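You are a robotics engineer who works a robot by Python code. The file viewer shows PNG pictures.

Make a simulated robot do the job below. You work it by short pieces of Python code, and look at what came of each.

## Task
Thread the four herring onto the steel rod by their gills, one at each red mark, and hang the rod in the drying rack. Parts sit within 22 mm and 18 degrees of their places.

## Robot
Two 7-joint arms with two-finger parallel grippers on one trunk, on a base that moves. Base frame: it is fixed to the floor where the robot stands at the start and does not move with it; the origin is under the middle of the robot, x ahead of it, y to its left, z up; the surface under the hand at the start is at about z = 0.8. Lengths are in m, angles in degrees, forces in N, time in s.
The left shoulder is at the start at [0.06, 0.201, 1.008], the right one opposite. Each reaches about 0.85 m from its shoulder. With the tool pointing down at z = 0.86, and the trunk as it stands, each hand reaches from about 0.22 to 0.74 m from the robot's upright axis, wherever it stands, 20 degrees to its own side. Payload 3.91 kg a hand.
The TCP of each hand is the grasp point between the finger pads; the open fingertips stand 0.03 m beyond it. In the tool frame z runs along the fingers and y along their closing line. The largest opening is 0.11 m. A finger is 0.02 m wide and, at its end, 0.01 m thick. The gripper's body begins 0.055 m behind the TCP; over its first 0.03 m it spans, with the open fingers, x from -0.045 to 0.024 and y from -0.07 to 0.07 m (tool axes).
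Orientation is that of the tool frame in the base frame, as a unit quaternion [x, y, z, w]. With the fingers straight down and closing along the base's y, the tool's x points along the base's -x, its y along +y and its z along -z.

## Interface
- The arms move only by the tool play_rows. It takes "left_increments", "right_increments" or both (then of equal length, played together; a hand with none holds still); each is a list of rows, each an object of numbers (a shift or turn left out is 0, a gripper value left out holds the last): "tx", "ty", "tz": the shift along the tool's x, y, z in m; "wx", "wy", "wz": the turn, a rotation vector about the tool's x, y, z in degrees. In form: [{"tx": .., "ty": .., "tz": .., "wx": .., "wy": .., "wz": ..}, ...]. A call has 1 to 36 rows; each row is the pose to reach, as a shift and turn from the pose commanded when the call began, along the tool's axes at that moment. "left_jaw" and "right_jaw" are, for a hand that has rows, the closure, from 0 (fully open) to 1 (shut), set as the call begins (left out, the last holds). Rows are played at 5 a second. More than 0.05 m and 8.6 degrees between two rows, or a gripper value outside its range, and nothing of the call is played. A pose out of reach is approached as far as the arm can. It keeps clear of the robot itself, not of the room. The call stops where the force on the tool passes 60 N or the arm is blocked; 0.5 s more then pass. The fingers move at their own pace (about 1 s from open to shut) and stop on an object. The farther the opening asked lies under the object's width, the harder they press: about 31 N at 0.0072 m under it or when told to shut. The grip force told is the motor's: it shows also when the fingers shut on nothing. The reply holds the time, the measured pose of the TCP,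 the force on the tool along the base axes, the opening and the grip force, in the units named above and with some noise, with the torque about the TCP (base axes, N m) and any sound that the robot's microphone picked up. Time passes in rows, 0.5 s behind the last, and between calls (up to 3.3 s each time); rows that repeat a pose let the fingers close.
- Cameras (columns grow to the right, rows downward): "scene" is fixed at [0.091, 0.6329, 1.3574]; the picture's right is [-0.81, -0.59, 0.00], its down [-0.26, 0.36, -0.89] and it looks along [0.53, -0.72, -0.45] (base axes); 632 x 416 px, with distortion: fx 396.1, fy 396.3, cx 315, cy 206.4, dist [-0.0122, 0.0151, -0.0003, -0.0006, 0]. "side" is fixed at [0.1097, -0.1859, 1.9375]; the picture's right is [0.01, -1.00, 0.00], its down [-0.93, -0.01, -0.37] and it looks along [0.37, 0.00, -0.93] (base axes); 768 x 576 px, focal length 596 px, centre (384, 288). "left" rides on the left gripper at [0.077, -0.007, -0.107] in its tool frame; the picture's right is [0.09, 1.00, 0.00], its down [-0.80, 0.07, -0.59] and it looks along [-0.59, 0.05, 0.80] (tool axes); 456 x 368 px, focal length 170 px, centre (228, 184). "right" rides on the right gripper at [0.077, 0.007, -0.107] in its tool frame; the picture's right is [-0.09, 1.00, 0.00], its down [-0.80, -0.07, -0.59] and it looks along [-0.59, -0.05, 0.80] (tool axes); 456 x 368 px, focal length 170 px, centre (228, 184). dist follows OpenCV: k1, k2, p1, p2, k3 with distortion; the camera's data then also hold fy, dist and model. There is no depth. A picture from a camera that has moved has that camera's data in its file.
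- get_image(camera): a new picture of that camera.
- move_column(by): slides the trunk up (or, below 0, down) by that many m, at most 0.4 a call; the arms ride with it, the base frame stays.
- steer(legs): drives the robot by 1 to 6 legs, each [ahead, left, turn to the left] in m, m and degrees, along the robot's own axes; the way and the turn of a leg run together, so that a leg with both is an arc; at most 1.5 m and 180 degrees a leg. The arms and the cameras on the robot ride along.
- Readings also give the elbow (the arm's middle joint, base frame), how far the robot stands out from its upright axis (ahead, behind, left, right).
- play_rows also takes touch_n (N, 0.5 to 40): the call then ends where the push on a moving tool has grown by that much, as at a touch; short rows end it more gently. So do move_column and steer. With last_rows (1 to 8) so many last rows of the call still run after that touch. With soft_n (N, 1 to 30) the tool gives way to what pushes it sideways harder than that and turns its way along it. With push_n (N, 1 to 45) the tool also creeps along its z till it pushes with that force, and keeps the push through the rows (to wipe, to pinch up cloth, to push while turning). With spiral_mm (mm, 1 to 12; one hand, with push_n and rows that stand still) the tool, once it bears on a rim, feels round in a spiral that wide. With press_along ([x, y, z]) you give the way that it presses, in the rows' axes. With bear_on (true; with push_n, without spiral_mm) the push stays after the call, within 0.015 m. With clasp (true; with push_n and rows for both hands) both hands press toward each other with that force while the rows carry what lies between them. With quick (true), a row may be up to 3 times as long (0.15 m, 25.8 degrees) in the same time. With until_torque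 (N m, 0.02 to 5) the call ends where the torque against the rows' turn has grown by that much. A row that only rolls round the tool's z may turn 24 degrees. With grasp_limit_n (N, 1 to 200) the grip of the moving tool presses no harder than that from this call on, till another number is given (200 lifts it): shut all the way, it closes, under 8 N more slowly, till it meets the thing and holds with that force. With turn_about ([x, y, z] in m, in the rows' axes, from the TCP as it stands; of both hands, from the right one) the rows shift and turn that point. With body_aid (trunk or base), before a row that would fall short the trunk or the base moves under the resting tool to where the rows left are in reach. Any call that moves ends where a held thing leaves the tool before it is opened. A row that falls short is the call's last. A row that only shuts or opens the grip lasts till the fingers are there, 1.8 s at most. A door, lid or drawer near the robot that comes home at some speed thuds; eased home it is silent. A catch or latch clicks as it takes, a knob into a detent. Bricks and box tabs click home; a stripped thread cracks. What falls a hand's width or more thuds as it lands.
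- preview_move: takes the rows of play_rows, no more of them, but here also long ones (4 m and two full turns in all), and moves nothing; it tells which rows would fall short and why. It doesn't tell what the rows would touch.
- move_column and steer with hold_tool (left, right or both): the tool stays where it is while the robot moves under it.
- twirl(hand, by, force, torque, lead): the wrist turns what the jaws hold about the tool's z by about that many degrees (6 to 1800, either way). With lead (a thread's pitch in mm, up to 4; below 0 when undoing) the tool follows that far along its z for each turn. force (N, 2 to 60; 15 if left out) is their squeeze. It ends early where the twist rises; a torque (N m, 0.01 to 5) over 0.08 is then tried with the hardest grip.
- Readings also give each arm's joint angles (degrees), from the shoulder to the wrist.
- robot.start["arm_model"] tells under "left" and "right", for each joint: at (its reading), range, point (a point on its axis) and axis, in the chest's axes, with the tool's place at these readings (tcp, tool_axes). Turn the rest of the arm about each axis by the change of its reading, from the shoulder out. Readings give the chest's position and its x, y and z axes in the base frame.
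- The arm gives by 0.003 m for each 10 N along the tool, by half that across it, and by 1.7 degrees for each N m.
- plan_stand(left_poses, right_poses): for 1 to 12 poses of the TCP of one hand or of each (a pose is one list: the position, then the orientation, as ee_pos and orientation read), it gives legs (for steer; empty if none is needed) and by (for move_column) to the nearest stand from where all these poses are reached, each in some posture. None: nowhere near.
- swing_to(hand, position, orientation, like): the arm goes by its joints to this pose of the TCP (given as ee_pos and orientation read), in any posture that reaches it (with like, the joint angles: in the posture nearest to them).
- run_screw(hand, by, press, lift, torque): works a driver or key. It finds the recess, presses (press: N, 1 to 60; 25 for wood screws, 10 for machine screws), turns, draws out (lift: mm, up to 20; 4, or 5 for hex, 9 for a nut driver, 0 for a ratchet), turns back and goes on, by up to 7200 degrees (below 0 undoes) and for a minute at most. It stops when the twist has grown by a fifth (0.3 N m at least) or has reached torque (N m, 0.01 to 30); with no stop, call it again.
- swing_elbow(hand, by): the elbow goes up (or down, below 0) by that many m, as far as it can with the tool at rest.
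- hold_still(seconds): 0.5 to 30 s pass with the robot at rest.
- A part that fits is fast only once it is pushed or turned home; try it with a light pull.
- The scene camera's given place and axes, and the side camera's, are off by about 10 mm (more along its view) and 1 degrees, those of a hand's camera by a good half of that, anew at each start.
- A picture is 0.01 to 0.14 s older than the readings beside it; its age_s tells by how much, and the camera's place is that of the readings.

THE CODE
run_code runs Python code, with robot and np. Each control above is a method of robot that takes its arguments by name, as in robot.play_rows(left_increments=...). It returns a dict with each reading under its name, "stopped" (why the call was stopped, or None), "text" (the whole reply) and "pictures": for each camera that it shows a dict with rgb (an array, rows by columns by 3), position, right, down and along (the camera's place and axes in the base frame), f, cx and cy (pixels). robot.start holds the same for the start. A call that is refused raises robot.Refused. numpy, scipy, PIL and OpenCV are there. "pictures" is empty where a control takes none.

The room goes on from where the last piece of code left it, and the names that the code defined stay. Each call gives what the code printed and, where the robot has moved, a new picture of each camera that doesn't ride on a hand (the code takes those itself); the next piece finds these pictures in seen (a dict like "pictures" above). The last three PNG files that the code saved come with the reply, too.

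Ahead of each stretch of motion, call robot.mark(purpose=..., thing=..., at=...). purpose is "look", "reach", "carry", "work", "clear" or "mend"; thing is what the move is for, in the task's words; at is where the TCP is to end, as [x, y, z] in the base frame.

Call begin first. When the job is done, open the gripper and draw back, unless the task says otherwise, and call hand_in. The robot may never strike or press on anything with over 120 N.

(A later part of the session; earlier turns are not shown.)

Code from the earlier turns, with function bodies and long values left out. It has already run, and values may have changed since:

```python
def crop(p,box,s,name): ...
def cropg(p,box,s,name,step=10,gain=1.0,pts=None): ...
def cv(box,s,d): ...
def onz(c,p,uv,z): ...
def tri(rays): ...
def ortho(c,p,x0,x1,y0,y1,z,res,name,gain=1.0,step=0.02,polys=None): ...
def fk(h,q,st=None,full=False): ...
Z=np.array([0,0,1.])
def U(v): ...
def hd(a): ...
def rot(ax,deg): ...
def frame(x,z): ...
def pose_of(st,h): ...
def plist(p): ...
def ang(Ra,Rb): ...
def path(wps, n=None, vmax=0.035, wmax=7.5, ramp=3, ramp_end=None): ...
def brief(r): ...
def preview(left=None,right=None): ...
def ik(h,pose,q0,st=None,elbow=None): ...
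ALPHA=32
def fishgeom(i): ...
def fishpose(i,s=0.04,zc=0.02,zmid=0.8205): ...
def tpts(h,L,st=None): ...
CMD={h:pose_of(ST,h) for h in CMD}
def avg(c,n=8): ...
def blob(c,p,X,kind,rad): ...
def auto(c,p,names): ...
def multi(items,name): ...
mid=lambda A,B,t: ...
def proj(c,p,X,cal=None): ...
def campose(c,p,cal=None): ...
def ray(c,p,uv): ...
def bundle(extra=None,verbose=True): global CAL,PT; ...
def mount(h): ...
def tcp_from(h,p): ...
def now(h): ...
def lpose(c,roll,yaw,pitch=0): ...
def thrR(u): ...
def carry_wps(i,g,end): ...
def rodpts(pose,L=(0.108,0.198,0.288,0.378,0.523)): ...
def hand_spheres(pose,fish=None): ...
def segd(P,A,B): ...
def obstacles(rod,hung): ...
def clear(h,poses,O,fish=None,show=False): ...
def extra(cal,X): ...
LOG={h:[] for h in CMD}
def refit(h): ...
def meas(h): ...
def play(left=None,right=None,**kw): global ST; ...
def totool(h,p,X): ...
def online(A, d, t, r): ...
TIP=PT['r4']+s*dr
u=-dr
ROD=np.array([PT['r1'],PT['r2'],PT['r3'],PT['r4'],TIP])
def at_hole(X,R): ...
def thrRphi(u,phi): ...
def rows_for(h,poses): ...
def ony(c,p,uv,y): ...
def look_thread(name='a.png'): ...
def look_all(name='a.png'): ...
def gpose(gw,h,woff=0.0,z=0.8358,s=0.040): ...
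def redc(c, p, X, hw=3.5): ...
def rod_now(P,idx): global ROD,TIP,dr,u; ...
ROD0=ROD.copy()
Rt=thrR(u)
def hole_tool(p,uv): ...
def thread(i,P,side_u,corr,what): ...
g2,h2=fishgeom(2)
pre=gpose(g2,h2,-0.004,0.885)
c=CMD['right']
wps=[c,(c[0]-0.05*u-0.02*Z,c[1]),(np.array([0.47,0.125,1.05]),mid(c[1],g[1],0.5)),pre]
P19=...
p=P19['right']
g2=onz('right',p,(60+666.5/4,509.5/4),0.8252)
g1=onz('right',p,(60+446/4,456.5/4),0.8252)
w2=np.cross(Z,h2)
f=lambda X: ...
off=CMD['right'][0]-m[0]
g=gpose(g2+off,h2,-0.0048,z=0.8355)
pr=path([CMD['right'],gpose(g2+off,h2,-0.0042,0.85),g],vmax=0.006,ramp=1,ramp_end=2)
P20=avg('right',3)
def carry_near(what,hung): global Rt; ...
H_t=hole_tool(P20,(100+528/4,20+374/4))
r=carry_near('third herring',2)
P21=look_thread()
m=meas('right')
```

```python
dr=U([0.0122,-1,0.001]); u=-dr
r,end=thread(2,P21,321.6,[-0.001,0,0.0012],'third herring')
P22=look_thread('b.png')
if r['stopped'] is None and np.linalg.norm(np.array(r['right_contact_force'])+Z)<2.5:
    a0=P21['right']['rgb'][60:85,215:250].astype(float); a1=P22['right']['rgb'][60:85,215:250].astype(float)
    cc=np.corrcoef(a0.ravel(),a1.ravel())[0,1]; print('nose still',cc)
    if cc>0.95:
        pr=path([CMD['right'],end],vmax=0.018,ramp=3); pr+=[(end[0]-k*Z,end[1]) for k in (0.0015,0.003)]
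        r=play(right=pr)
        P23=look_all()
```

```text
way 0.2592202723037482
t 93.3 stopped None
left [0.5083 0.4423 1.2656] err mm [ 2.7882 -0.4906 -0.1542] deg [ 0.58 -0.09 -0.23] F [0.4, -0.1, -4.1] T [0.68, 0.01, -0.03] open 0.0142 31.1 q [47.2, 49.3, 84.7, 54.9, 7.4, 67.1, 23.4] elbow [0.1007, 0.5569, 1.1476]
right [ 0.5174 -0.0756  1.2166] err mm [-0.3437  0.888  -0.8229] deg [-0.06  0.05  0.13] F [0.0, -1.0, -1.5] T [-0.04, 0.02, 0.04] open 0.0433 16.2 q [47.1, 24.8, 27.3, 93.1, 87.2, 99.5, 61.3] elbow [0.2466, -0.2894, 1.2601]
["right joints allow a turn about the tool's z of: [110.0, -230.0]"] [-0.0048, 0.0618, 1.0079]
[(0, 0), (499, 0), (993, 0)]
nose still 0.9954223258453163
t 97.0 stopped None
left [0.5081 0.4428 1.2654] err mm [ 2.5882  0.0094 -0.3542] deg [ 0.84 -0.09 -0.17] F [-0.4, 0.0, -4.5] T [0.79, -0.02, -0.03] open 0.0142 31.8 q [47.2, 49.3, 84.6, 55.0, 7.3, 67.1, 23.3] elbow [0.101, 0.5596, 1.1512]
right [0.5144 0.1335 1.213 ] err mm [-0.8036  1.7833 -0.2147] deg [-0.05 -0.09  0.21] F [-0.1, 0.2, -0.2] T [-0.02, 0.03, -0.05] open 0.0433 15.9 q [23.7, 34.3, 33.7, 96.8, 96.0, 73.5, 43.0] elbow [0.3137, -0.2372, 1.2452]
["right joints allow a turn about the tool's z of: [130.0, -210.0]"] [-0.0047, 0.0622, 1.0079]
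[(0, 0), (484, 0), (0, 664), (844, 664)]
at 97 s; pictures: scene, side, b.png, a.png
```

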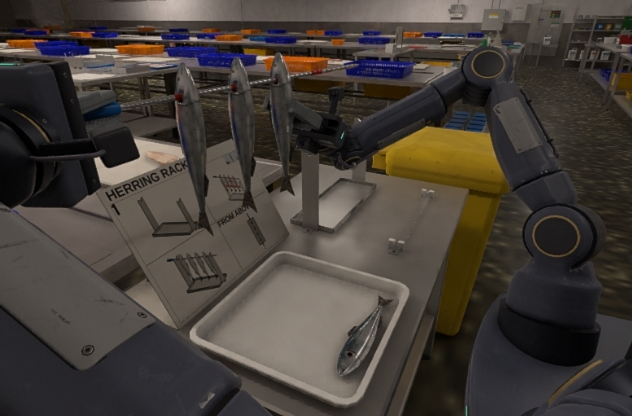

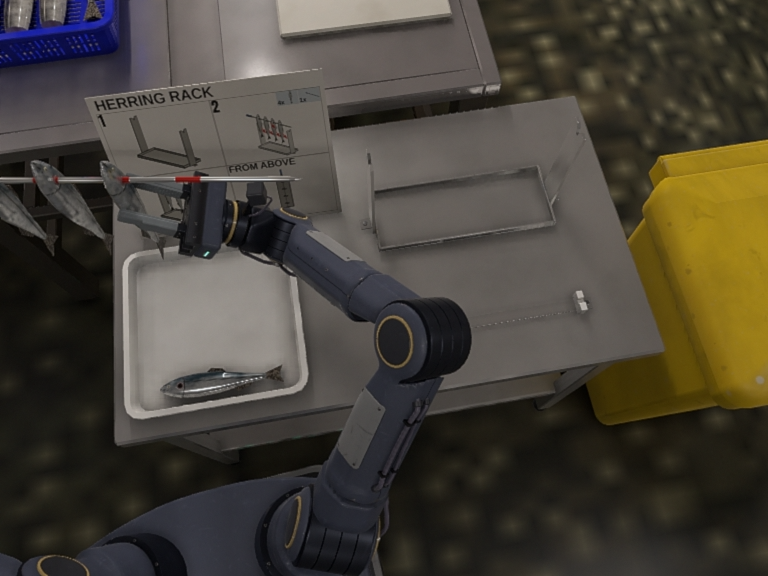

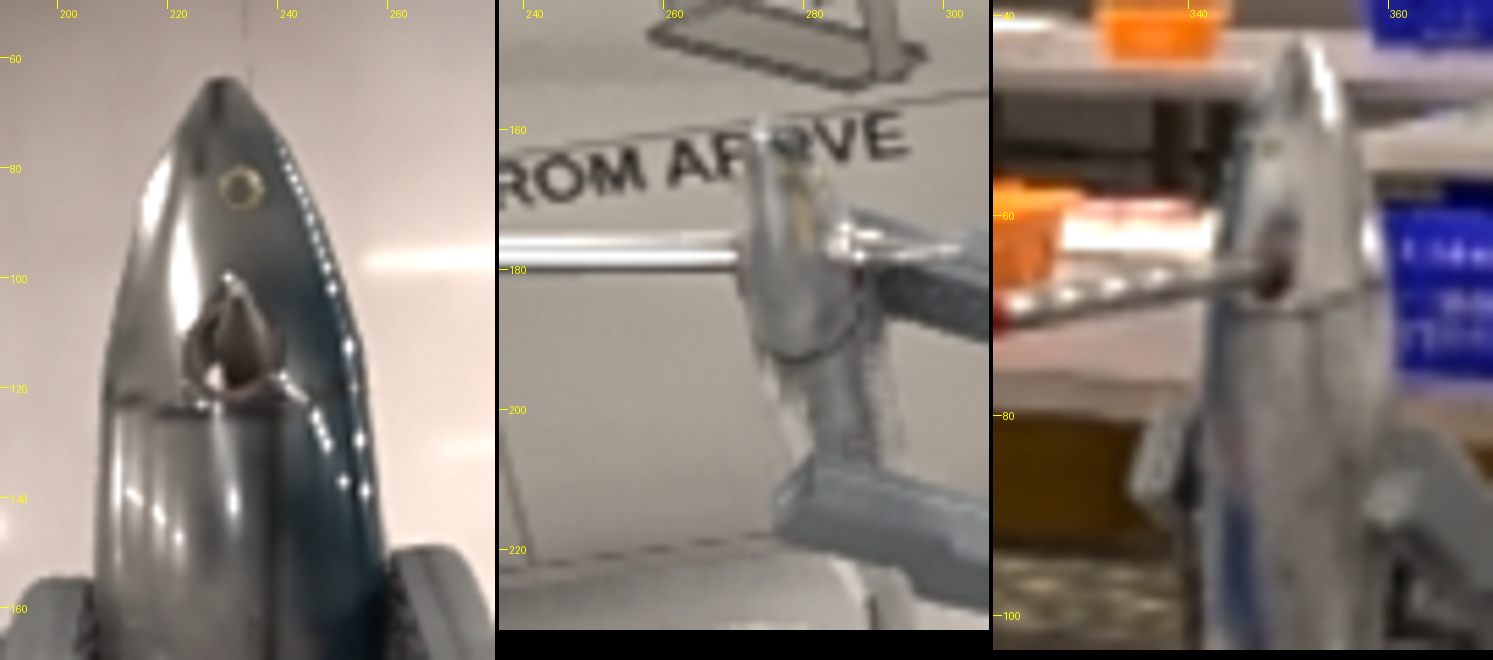

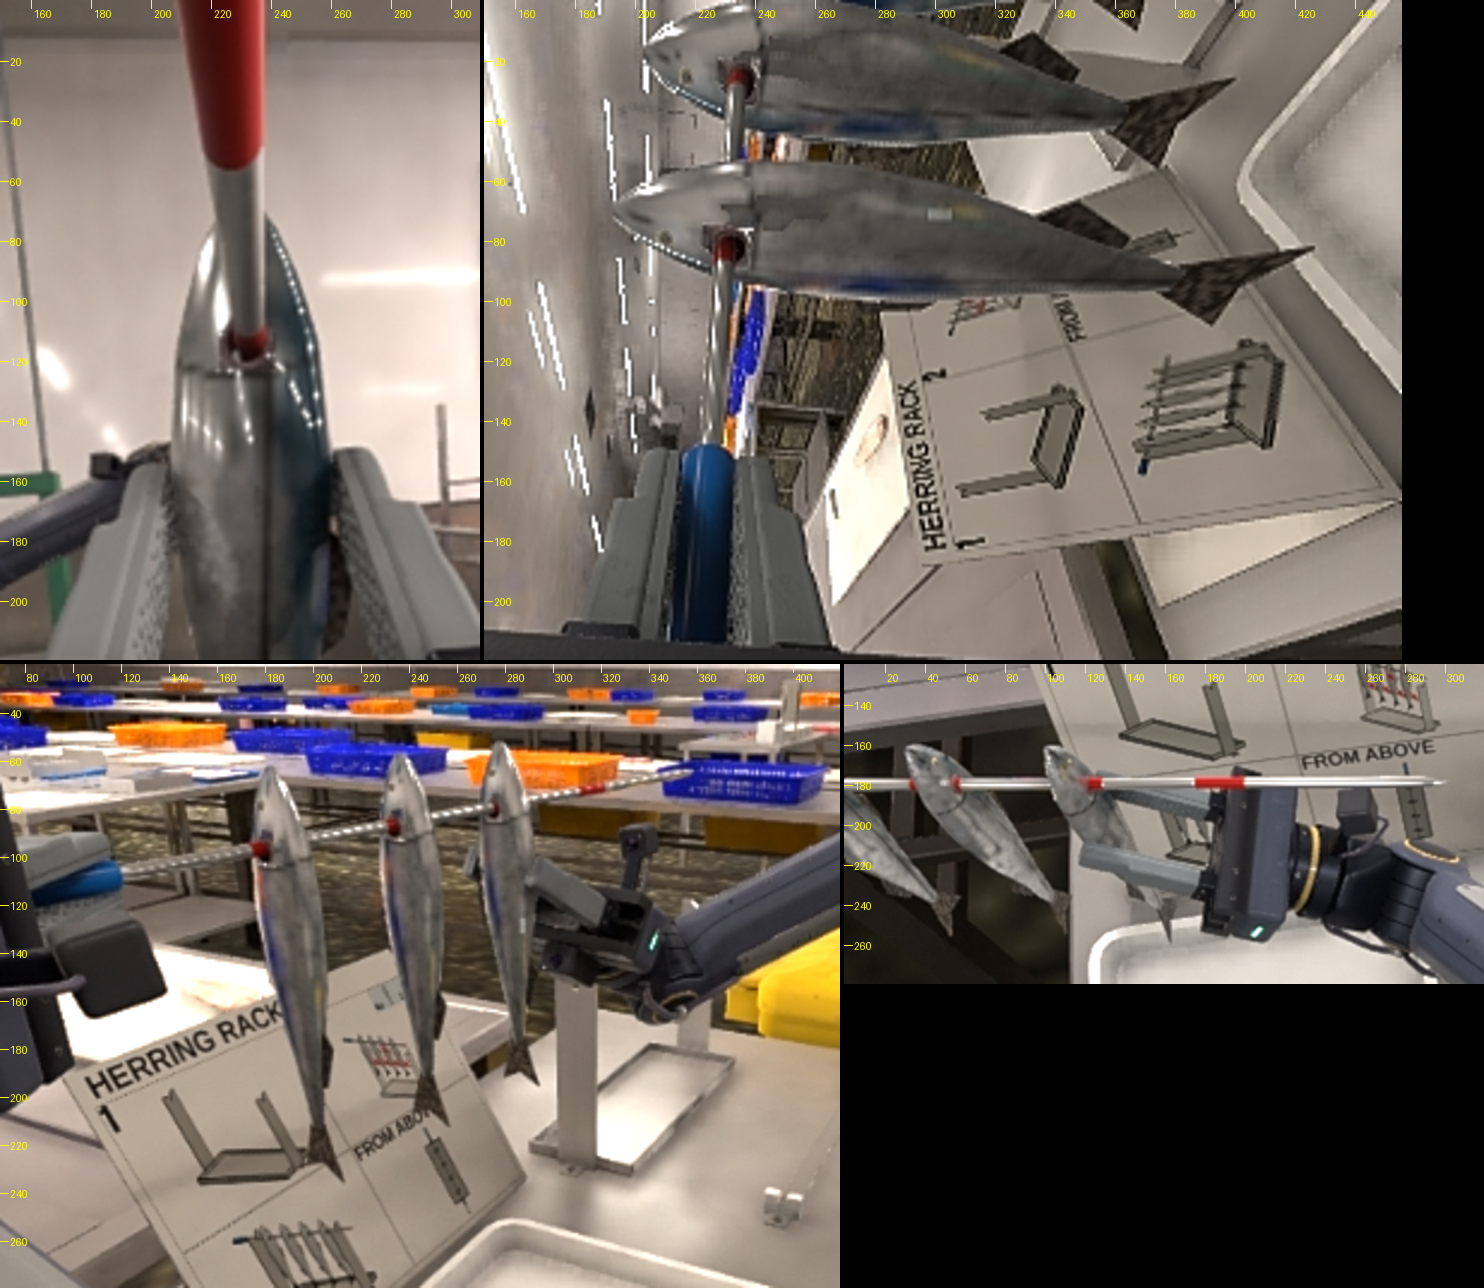

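```python
c=CMD['right']; e=(c[0]-0.0035*Z-0.003*u,c[1])
r=play(right=path([c,e],n=3,ramp=1))
if r['left_opening']<0.0148 and r['left_wrist_torque'][0]>0.88:
    _,h1=fishgeom(1); g=gpose(g1,h1,-0.005); pre=gpose(g1,h1,-0.005,0.885)
    c=CMD['right']
    wps=[c,(c[0]-0.05*u-0.02*Z,c[1]),(np.array([0.43,0.075,1.04]),mid(c[1],g[1],0.5)),pre]
    pr=[c]+path(wps,vmax=0.025,wmax=7,ramp=2); print(len(pr)); clear('right',pr[4:],obstacles(ROD,3))
    if preview(right=pr+[g])['text'].startswith('every'):
        robot.mark(purpose='reach',thing='fourth herring',at=list(map(float,g[0])))
        r=play(right=pr,right_jaw=0.49)
        P24=look_all(); rod_now(P24,[3])
        cropg(P24['right'],(60,0,400,240),4,'b.png',step=20,gain=1.3,pts=proj('right',P24['right'],np.array([g1])))
```

```text
t 97.9 stopped None
left [0.5082 0.4428 1.2653] err mm [ 2.6882  0.0094 -0.4542] deg [ 1.12 -0.17 -0.15] F [0.1, -0.7, -3.6] T [0.88, 0.07, -0.02] open 0.0142 30.8 q [47.2, 49.2, 84.5, 54.9, 7.2, 67.2, 23.3] elbow [0.1012, 0.557, 1.1504]
right [0.5145 0.1304 1.2109] err mm [-0.8284  1.5958  1.2881] deg [-0.06 -0.09  0.17] F [1.0, 0.2, -1.4] T [-0.03, 0.0, 0.02] open 0.0433 16.0 q [24.1, 34.4, 33.5, 97.0, 95.8, 74.0, 43.0] elbow [0.3161, -0.2346, 1.2421]
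["right joints allow a turn about the tool's z of: [130.0, -210.0]"] [-0.0047, 0.0622, 1.0079]
at 98 s; pictures: scene, side
```

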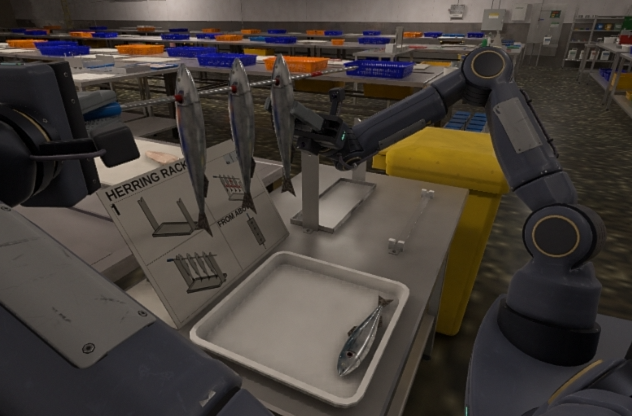

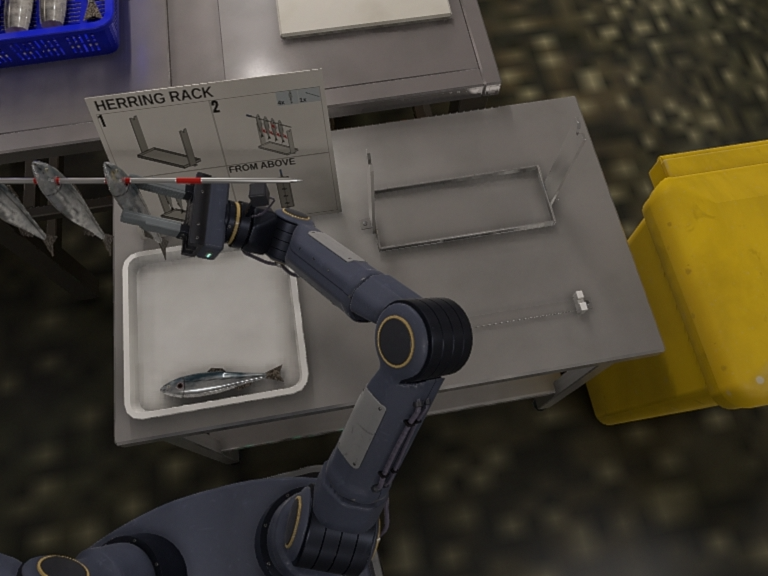

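```python
_,h1=fishgeom(1); g=gpose(g1,h1,-0.005); pre=gpose(g1,h1,-0.005,0.885)
c=CMD['right']
wps=[c,(c[0]-0.05*u-0.02*Z,c[1]),(np.array([0.43,0.075,1.04]),mid(c[1],g[1],0.5)),pre]
pr=[c]+path(wps,vmax=0.025,wmax=7,ramp=2); print(len(pr)); clear('right',pr[4:],obstacles(ROD,3))
if preview(right=pr+[g])['text'].startswith('every'):
    robot.mark(purpose='reach',thing='fourth herring',at=list(map(float,g[0])))
    r=play(right=pr,right_jaw=0.49)
    P24=look_all(); rod_now(P24,[3])
    cropg(P24['right'],(60,0,400,240),4,'b.png',step=20,gain=1.3,pts=proj('right',P24['right'],np.array([g1])))
```

```text
20
{'rod': (0.056, 0), 'fish2': (0.016, 3)}
every row is in reach
t 103.2 stopped None
left [0.5061 0.4424 1.264 ] err mm [ 0.5882 -0.3906 -1.7542] deg [ 1.12 -0.17 -0.15] F [0.0, -1.1, -5.2] T [1.01, 0.07, 0.03] open 0.0143 31.1 q [47.1, 49.1, 84.5, 54.8, 7.1, 67.3, 23.3] elbow [0.0998, 0.558, 1.1525]
right [0.3578 0.137  0.8853] err mm [-1.5496  0.8395  0.3   ] deg [-0.16 -0.03 -0.3 ] F [0.8, 0.1, 0.1] T [0.01, -0.01, 0.0] open 0.0566 0.0 q [-14.5, 28.5, 2.0, 122.9, 24.0, 23.5, 90.7] elbow [0.2673, -0.1424, 1.3014]
["right joints allow a turn about the tool's z of: [120.0, -340.0]"] [-0.0065, 0.0604, 1.0075]
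[(0, 0), (484, 0), (0, 664), (844, 664)]
marks [[0.5162 0.0597 1.2603]] dir [ 0.0124 -0.9998 -0.0147] tip [ 0.518  -0.0853  1.2582]
at 103 s; pictures: scene, side, a.png, b.png
```

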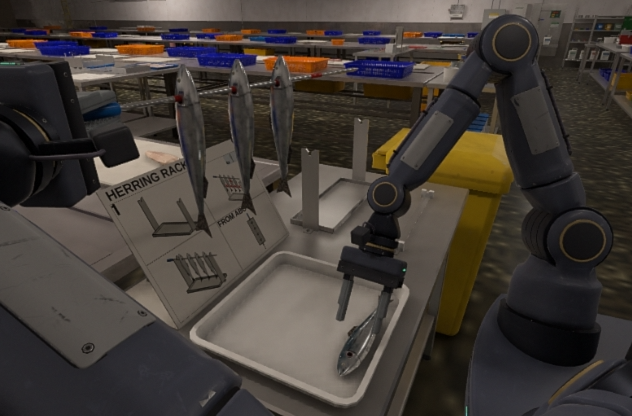

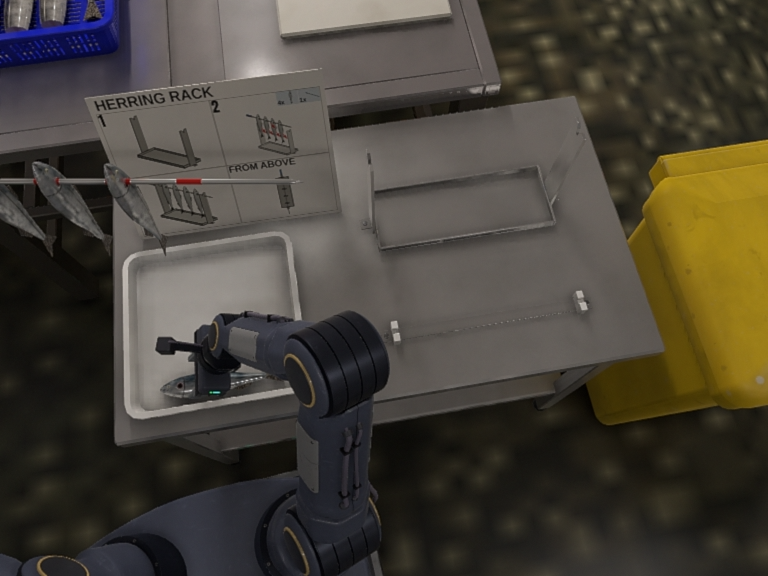

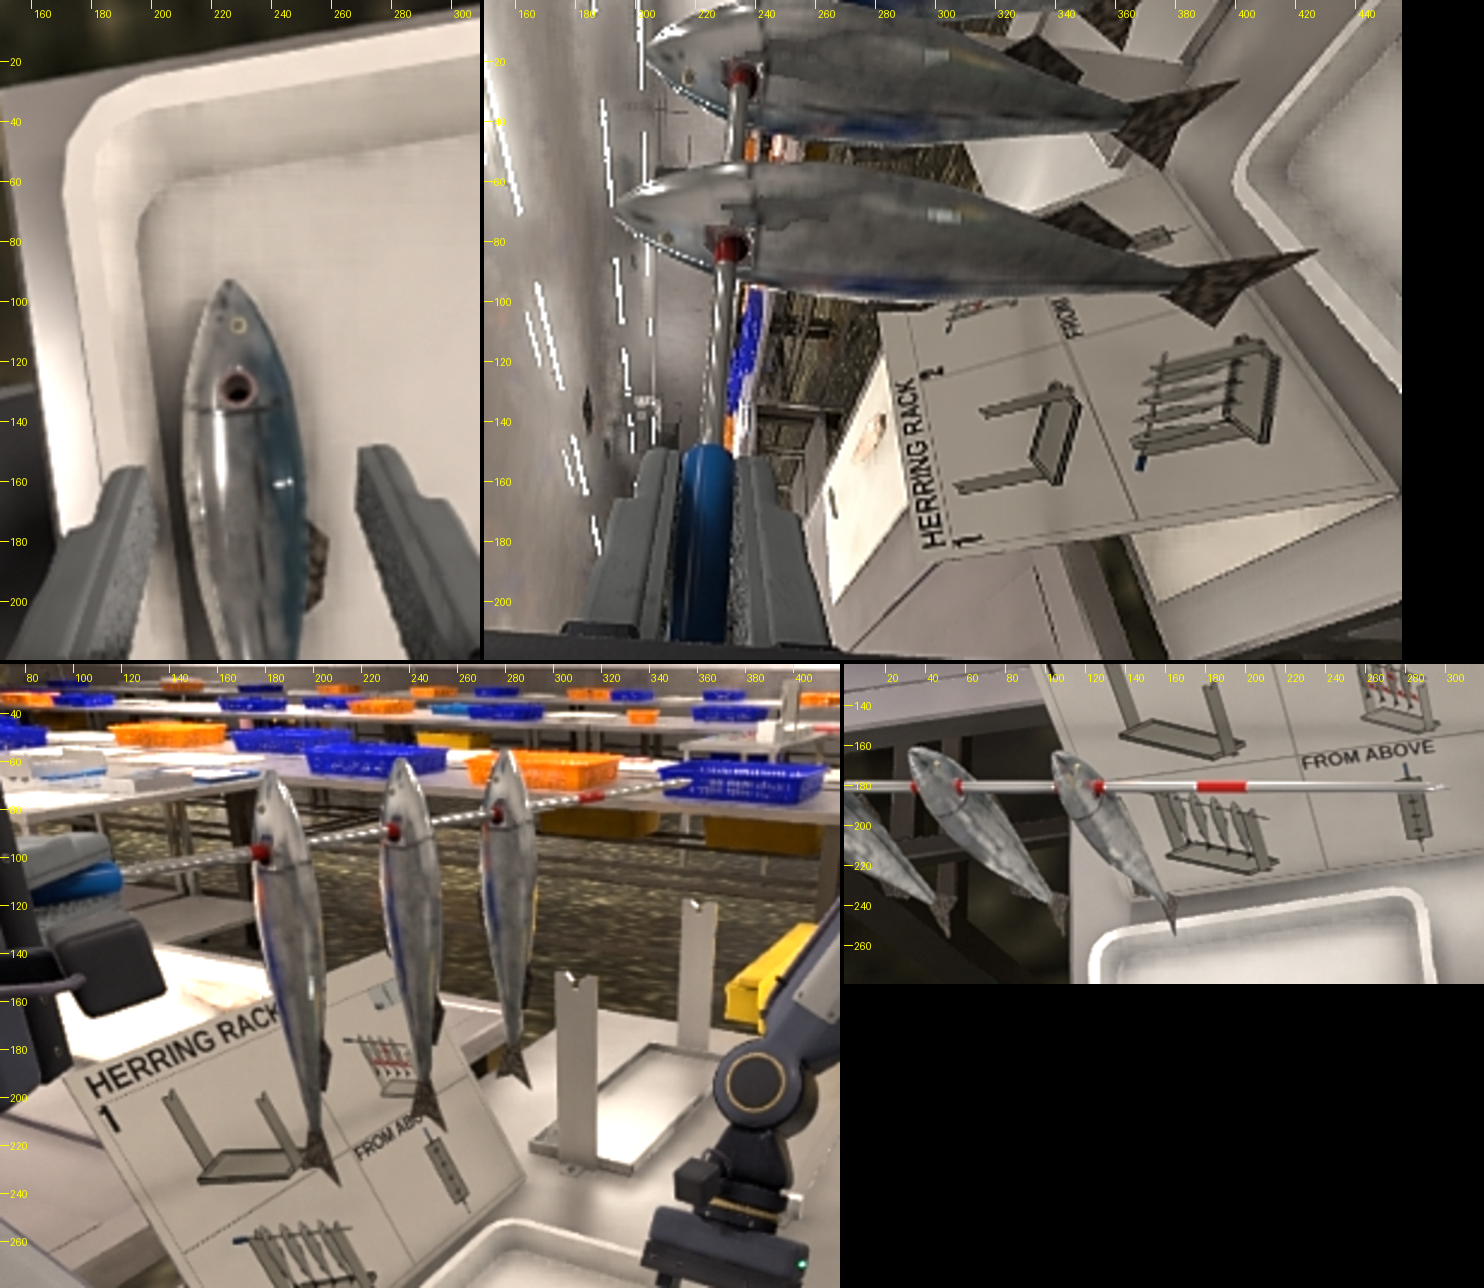

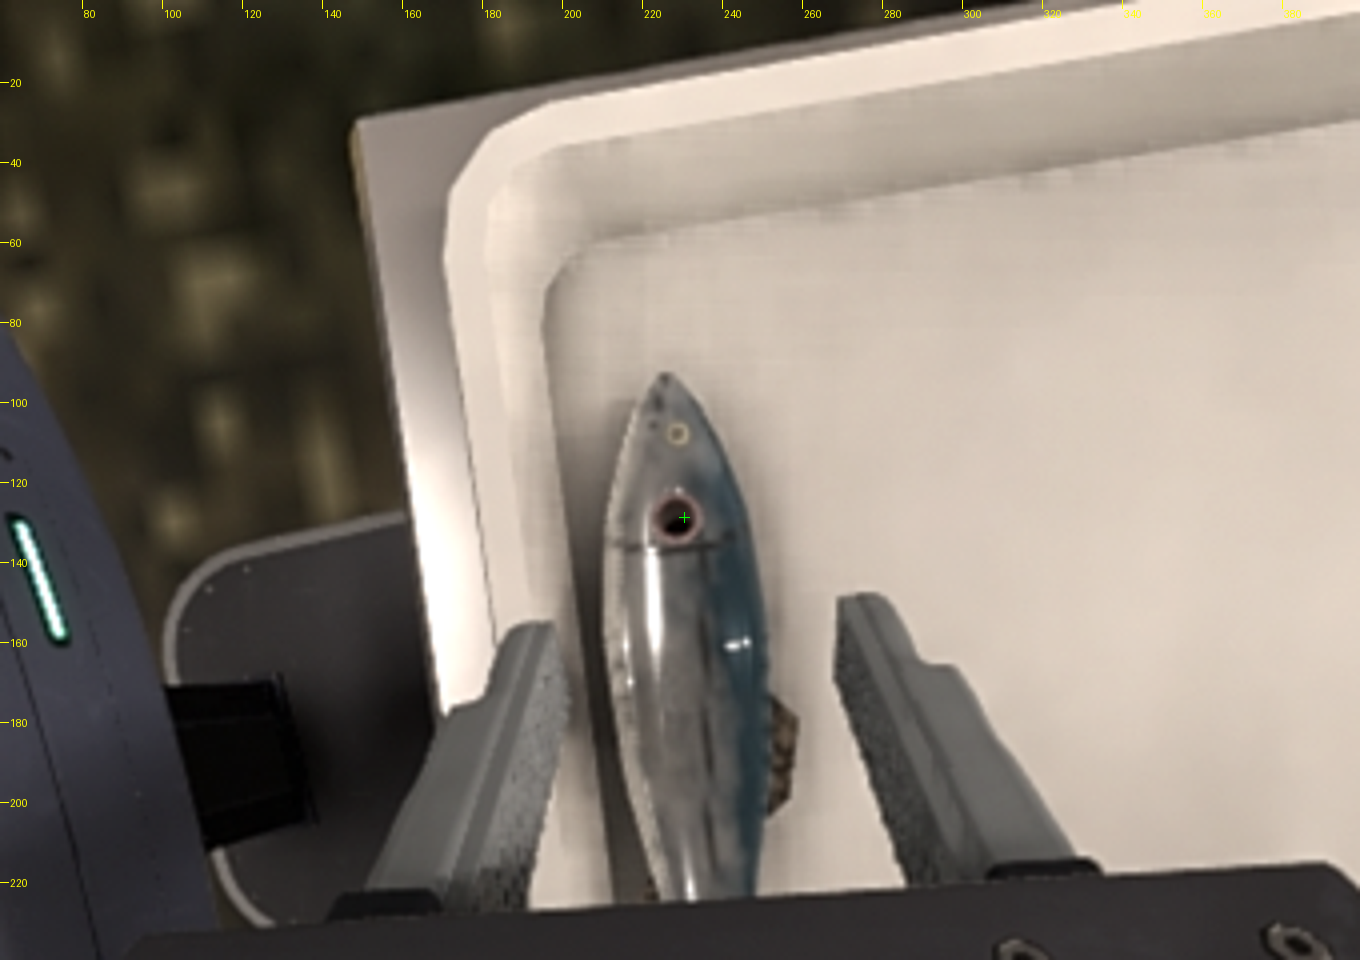

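```python
p=P24['right']; g1=onz('right',p,(60+677/4,518/4),0.8252); print(g1)
w1=np.cross(Z,h1); f=lambda X:(round(float((X-g1)@h1),4),round(float((X-g1)@w1),4))
fe=[f(onz('right',p,(60+a_/4,b_/4),0.804)) for a_,b_ in [(548,380),(575,590),(614,890)]]
print('belly',[f(onz('right',p,(60+a_/4,b_/4),0.8148)) for a_,b_ in [(604,550),(603,620),(610,700)]],'floor edge',fe,'nose',f(onz('right',p,(60+666/4,373/4),0.8148)))
edge=np.interp(0.04,[-q[0] for q in fe],[q[1] for q in fe]); wo=min(-0.006,edge-0.001-0.010-0.0283); print(edge,wo)
m=tcp_from('right',p); off=(CMD['right'][0]-m[0]); off[2]=0; print(off)
g=gpose(g1+off,h1,wo,z=0.8355)
pr=path([CMD['right'],gpose(g1+off,h1,-0.005,0.847),g],vmax=0.005,ramp=1,ramp_end=2)
robot.mark(purpose='reach',thing='fourth herring',at=list(map(float,g[0])))
r=play(right=pr,touch_n=3)
if meas('right')[0][2]<0.838:
    r=play(right=[CMD['right']],right_jaw=1.0,grasp_limit_n=18)
P25=look_all('b.png'); rod_now(P25,[3]); cropg(P25['right'],(100,20,380,240),4,'a.png',step=20,gain=1.3)
```

```text
[0.3455 0.1869 0.8252]
belly [(-0.0043, 0.021), (-0.0231, 0.023), (-0.0453, 0.0232)] floor edge [(0.0464, 0.0339), (-0.0128, 0.032), (-0.1031, 0.0291)] nose (0.0401, -0.0)
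0.031126467331118495 -0.008173532668881503
[ 0.0015 -0.0005  0.    ]
t 105.8 stopped stopped in row 10 (right hand): the force on the tool changed by as much as was asked; the commanded pose now lies on the row's line, as far along as the tool got
left [0.505  0.4431 1.2647] err mm [-0.5118  0.3094 -1.0542] deg [ 2.07  0.04 -0.08] F [-0.7, 0.3, -4.2] T [0.97, 0.05, 0.0] open 0.0144 31.0 q [47.0, 48.8, 84.1, 54.6, 6.7, 67.8, 23.3] elbow [0.101, 0.5581, 1.153]
right [0.3586 0.1352 0.8467] err mm [ 0.2037  0.1255 -0.7322] deg [ 0.08  0.2  -0.15] F [0.7, -0.6, 0.8] T [0.0, 0.02, 0.02] open 0.0563 0.1 q [-8.7, 34.5, 5.7, 123.9, 26.4, 17.1, 84.4] elbow [0.3034, -0.137, 1.279]
["right joints allow a turn about the tool's z of: [120.0, -340.0]", "stopped in row 10 (right hand): the force on the tool changed by as much as was asked; the commanded pose now lies on the row's line, as far along as the tool got"] [-0.0064, 0.0604, 1.0076]
[(0, 0), (484, 0), (0, 664), (844, 664)]
marks [[0.516  0.0595 1.2526]] dir [ 0.0147 -0.9992 -0.037 ] tip [ 0.5181 -0.0854  1.2472]
at 106 s; pictures: scene, side, b.png, a.png
```

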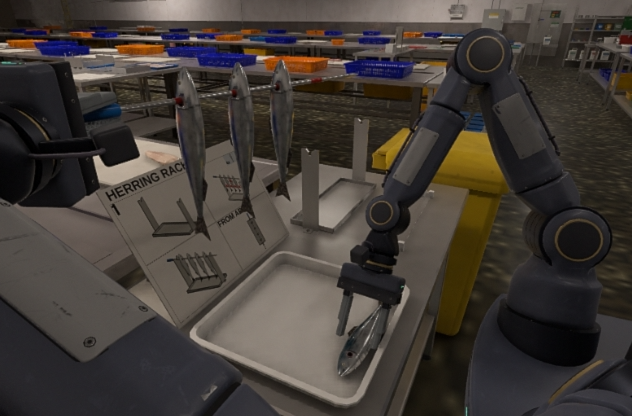

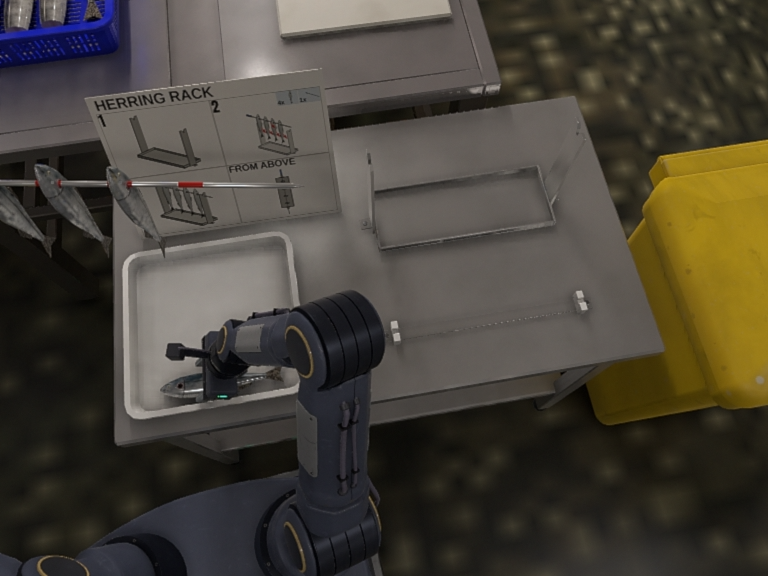

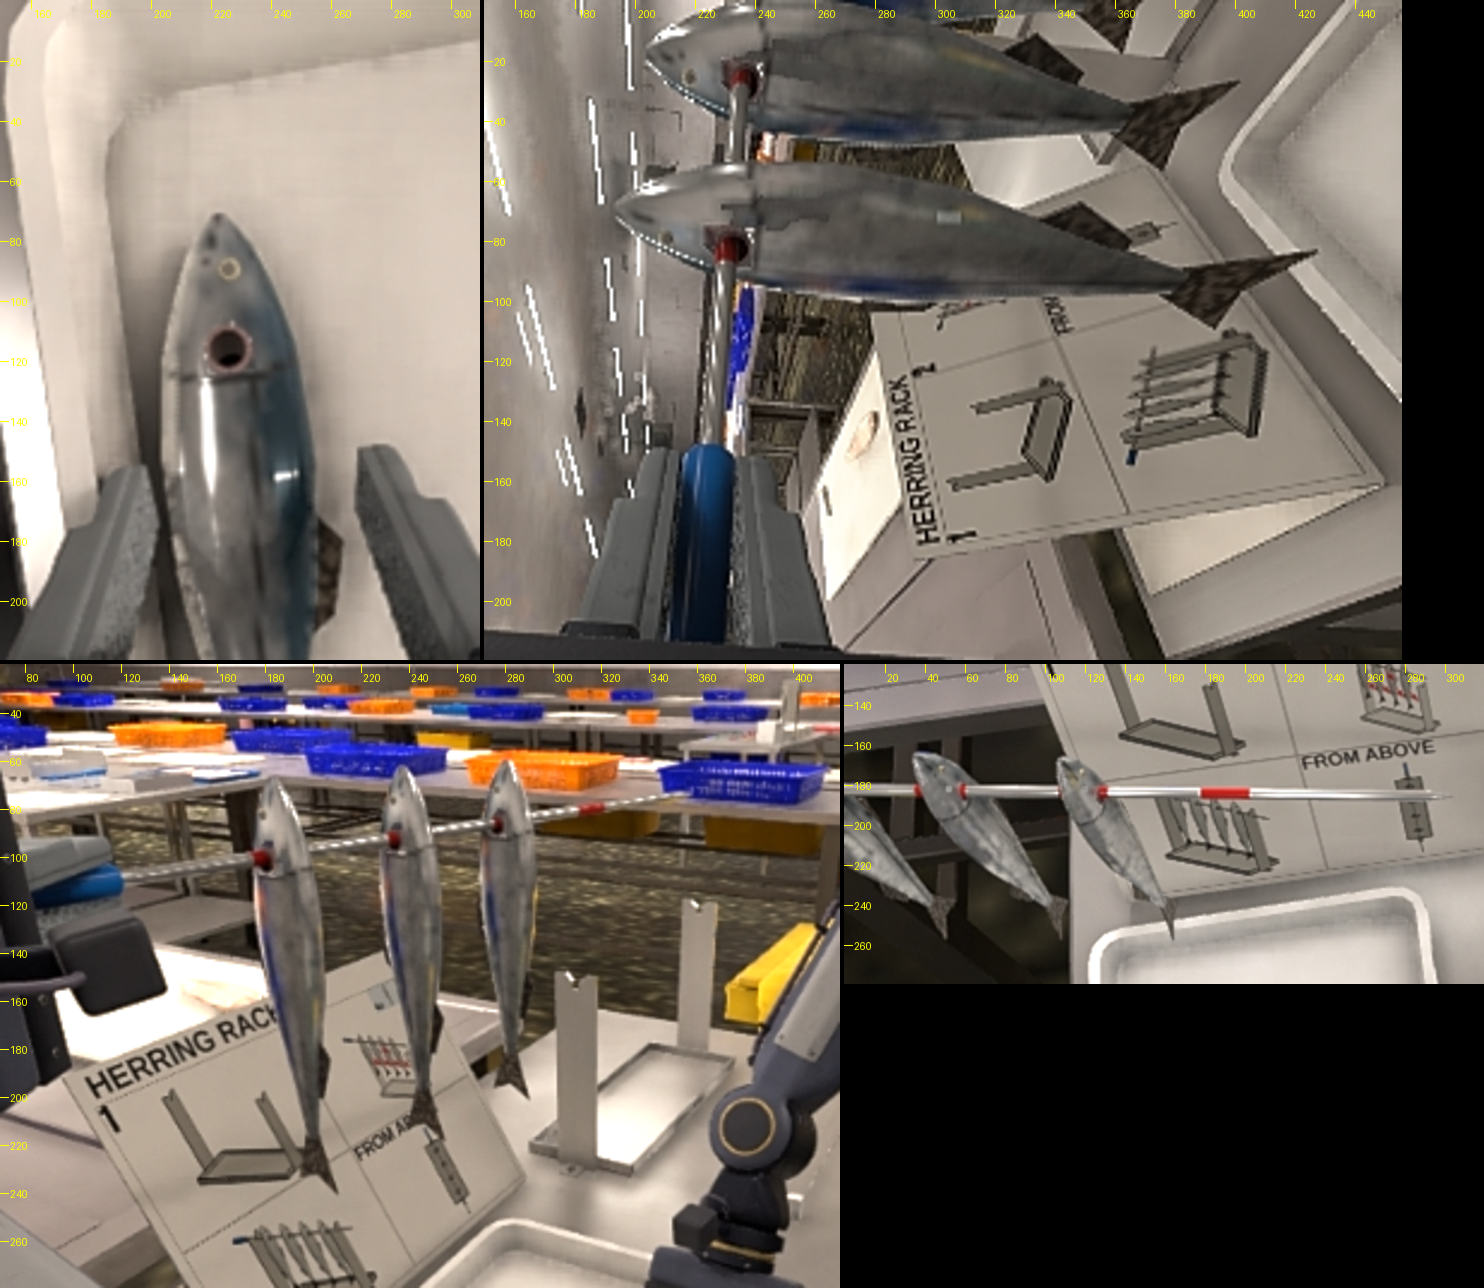

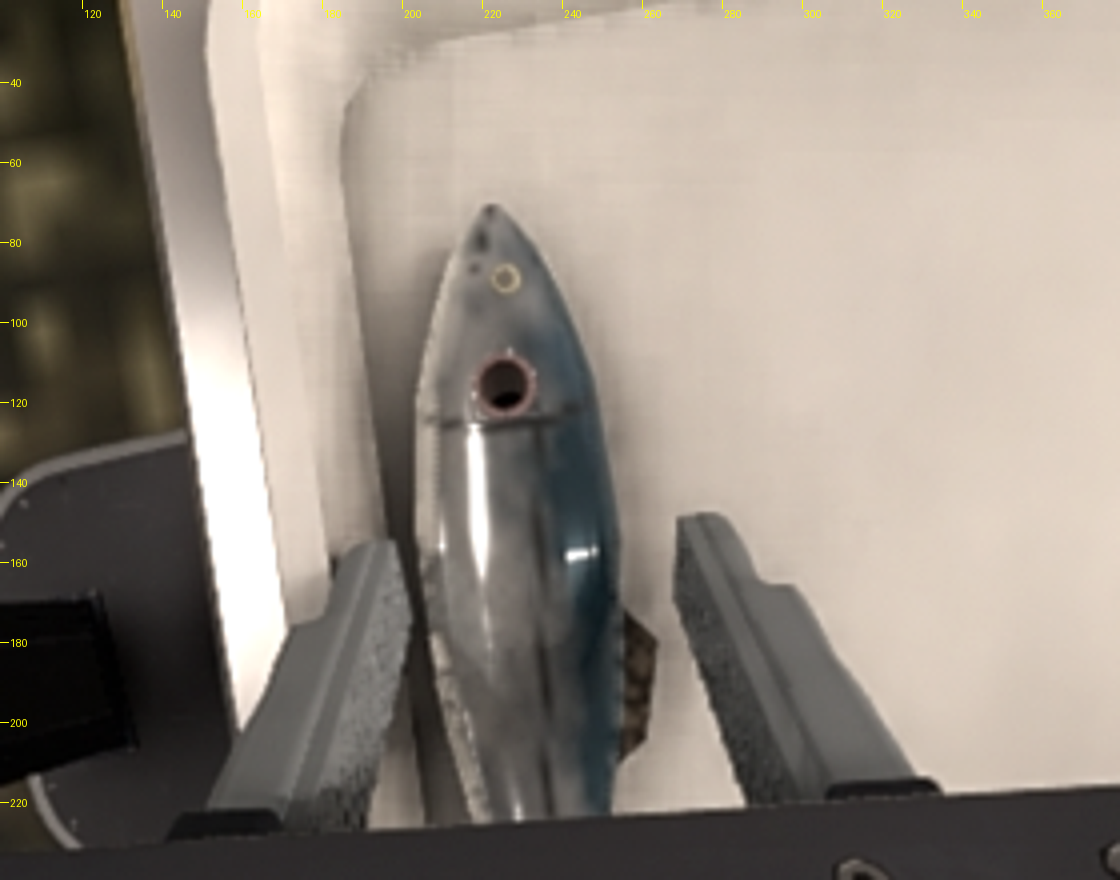

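```python
print(f(tcp_from('right',P25['right'])[0]),f(onz('right',P25['right'],(100+505/4,20+385/4),0.8252)))
a_=tcp_from('left',P24['left']); CMD['left']=(np.array([0.506,0.4426,1.2645]),a_[1]); LOG['left']=[]
Lup=(CMD['left'][0]+0.001*Z,rot([1,0,0],-2.8)@CMD['left'][1])
c=CMD['right']; e=c[0]-0.0075*w1; e[2]=0.8358
pr=path([c,(c[0]-0.005*w1-0.002*Z,c[1]),(e,c[1])],n=8,ramp=1,ramp_end=2)
pl=path([CMD['left'],Lup],n=8,ramp=3)
robot.mark(purpose='reach',thing='fourth herring',at=list(map(float,e)))
r=play(pl,pr)
if np.linalg.norm(r['right_contact_force'])<3.5:
    r=play(right=[CMD['right']],right_jaw=1.0,grasp_limit_n=18)
ROD=ROD0.copy()
P26=look_all('b.png'); rod_now(P26,[3]); cropg(P26['right'],(100,20,380,240),4,'a.png',step=20,gain=1.3)
```

```text
(-0.0533, -0.0051) (0.0007, 0.0003)
t 107.9 stopped None
left [0.5048 0.4421 1.2639] err mm [-1.2 -0.5 -1.6] deg [ 1.11 -0.03  0.14] F [-0.8, -0.3, -4.5] T [1.0, 0.07, 0.01] open 0.0144 31.2 q [48.0, 49.5, 85.0, 56.1, 8.2, 66.0, 23.4] elbow [0.0986, 0.5601, 1.1468]
right [0.3657 0.1347 0.835 ] err mm [-0.1176 -1.458  -0.8   ] deg [ 0.08  0.2  -0.15] F [-0.2, 0.1, -0.1] T [-0.02, 0.0, -0.01] open 0.0565 0.1 q [-7.0, 37.2, 6.3, 122.4, 26.5, 16.0, 82.7] elbow [0.3154, -0.1324, 1.2686]
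["left joints allow a turn about the tool's z of: [220.0, -160.0]", "right joints allow a turn about the tool's z of: [120.0, -340.0]"] [-0.0064, 0.0604, 1.0075]
t 108.9 stopped None
left [0.5066 0.4418 1.2651] err mm [ 0.6 -0.8 -0.4] deg [1.26 0.02 0.13] F [0.1, -0.4, -4.9] T [0.98, 0.03, 0.0] open 0.0144 30.7 q [47.8, 49.5, 84.9, 55.9, 8.2, 66.1, 23.4] elbow [0.0986, 0.5601, 1.1468]
right [0.3653 0.1349 0.8354] err mm [-0.3237 -0.9661  0.0955] deg [-0.14  0.   -0.01] F [0.2, -2.6, 3.2] T [0.05, 0.01, 0.0] open 0.044 16.7 q [-7.4, 37.2, 6.0, 122.4, 26.5, 16.2, 83.0] elbow [0.3143, -0.1324, 1.2676]
['left_mean force: [0.24, 0.13, -5.07]', 'right_mean force: [0.13, -0.28, 0.9]', "right joints allow a turn about the tool's z of: [120.0, -340.0]"] [-0.0064, 0.0604, 1.0076]
[(0, 0), (484, 0), (0, 664), (844, 664)]
marks [[0.5169 0.0595 1.271 ]] dir [ 0.0129 -0.9999  0.0108] tip [ 0.5188 -0.0855  1.2726]
at 109 s; pictures: scene, side, b.png, a.png
```

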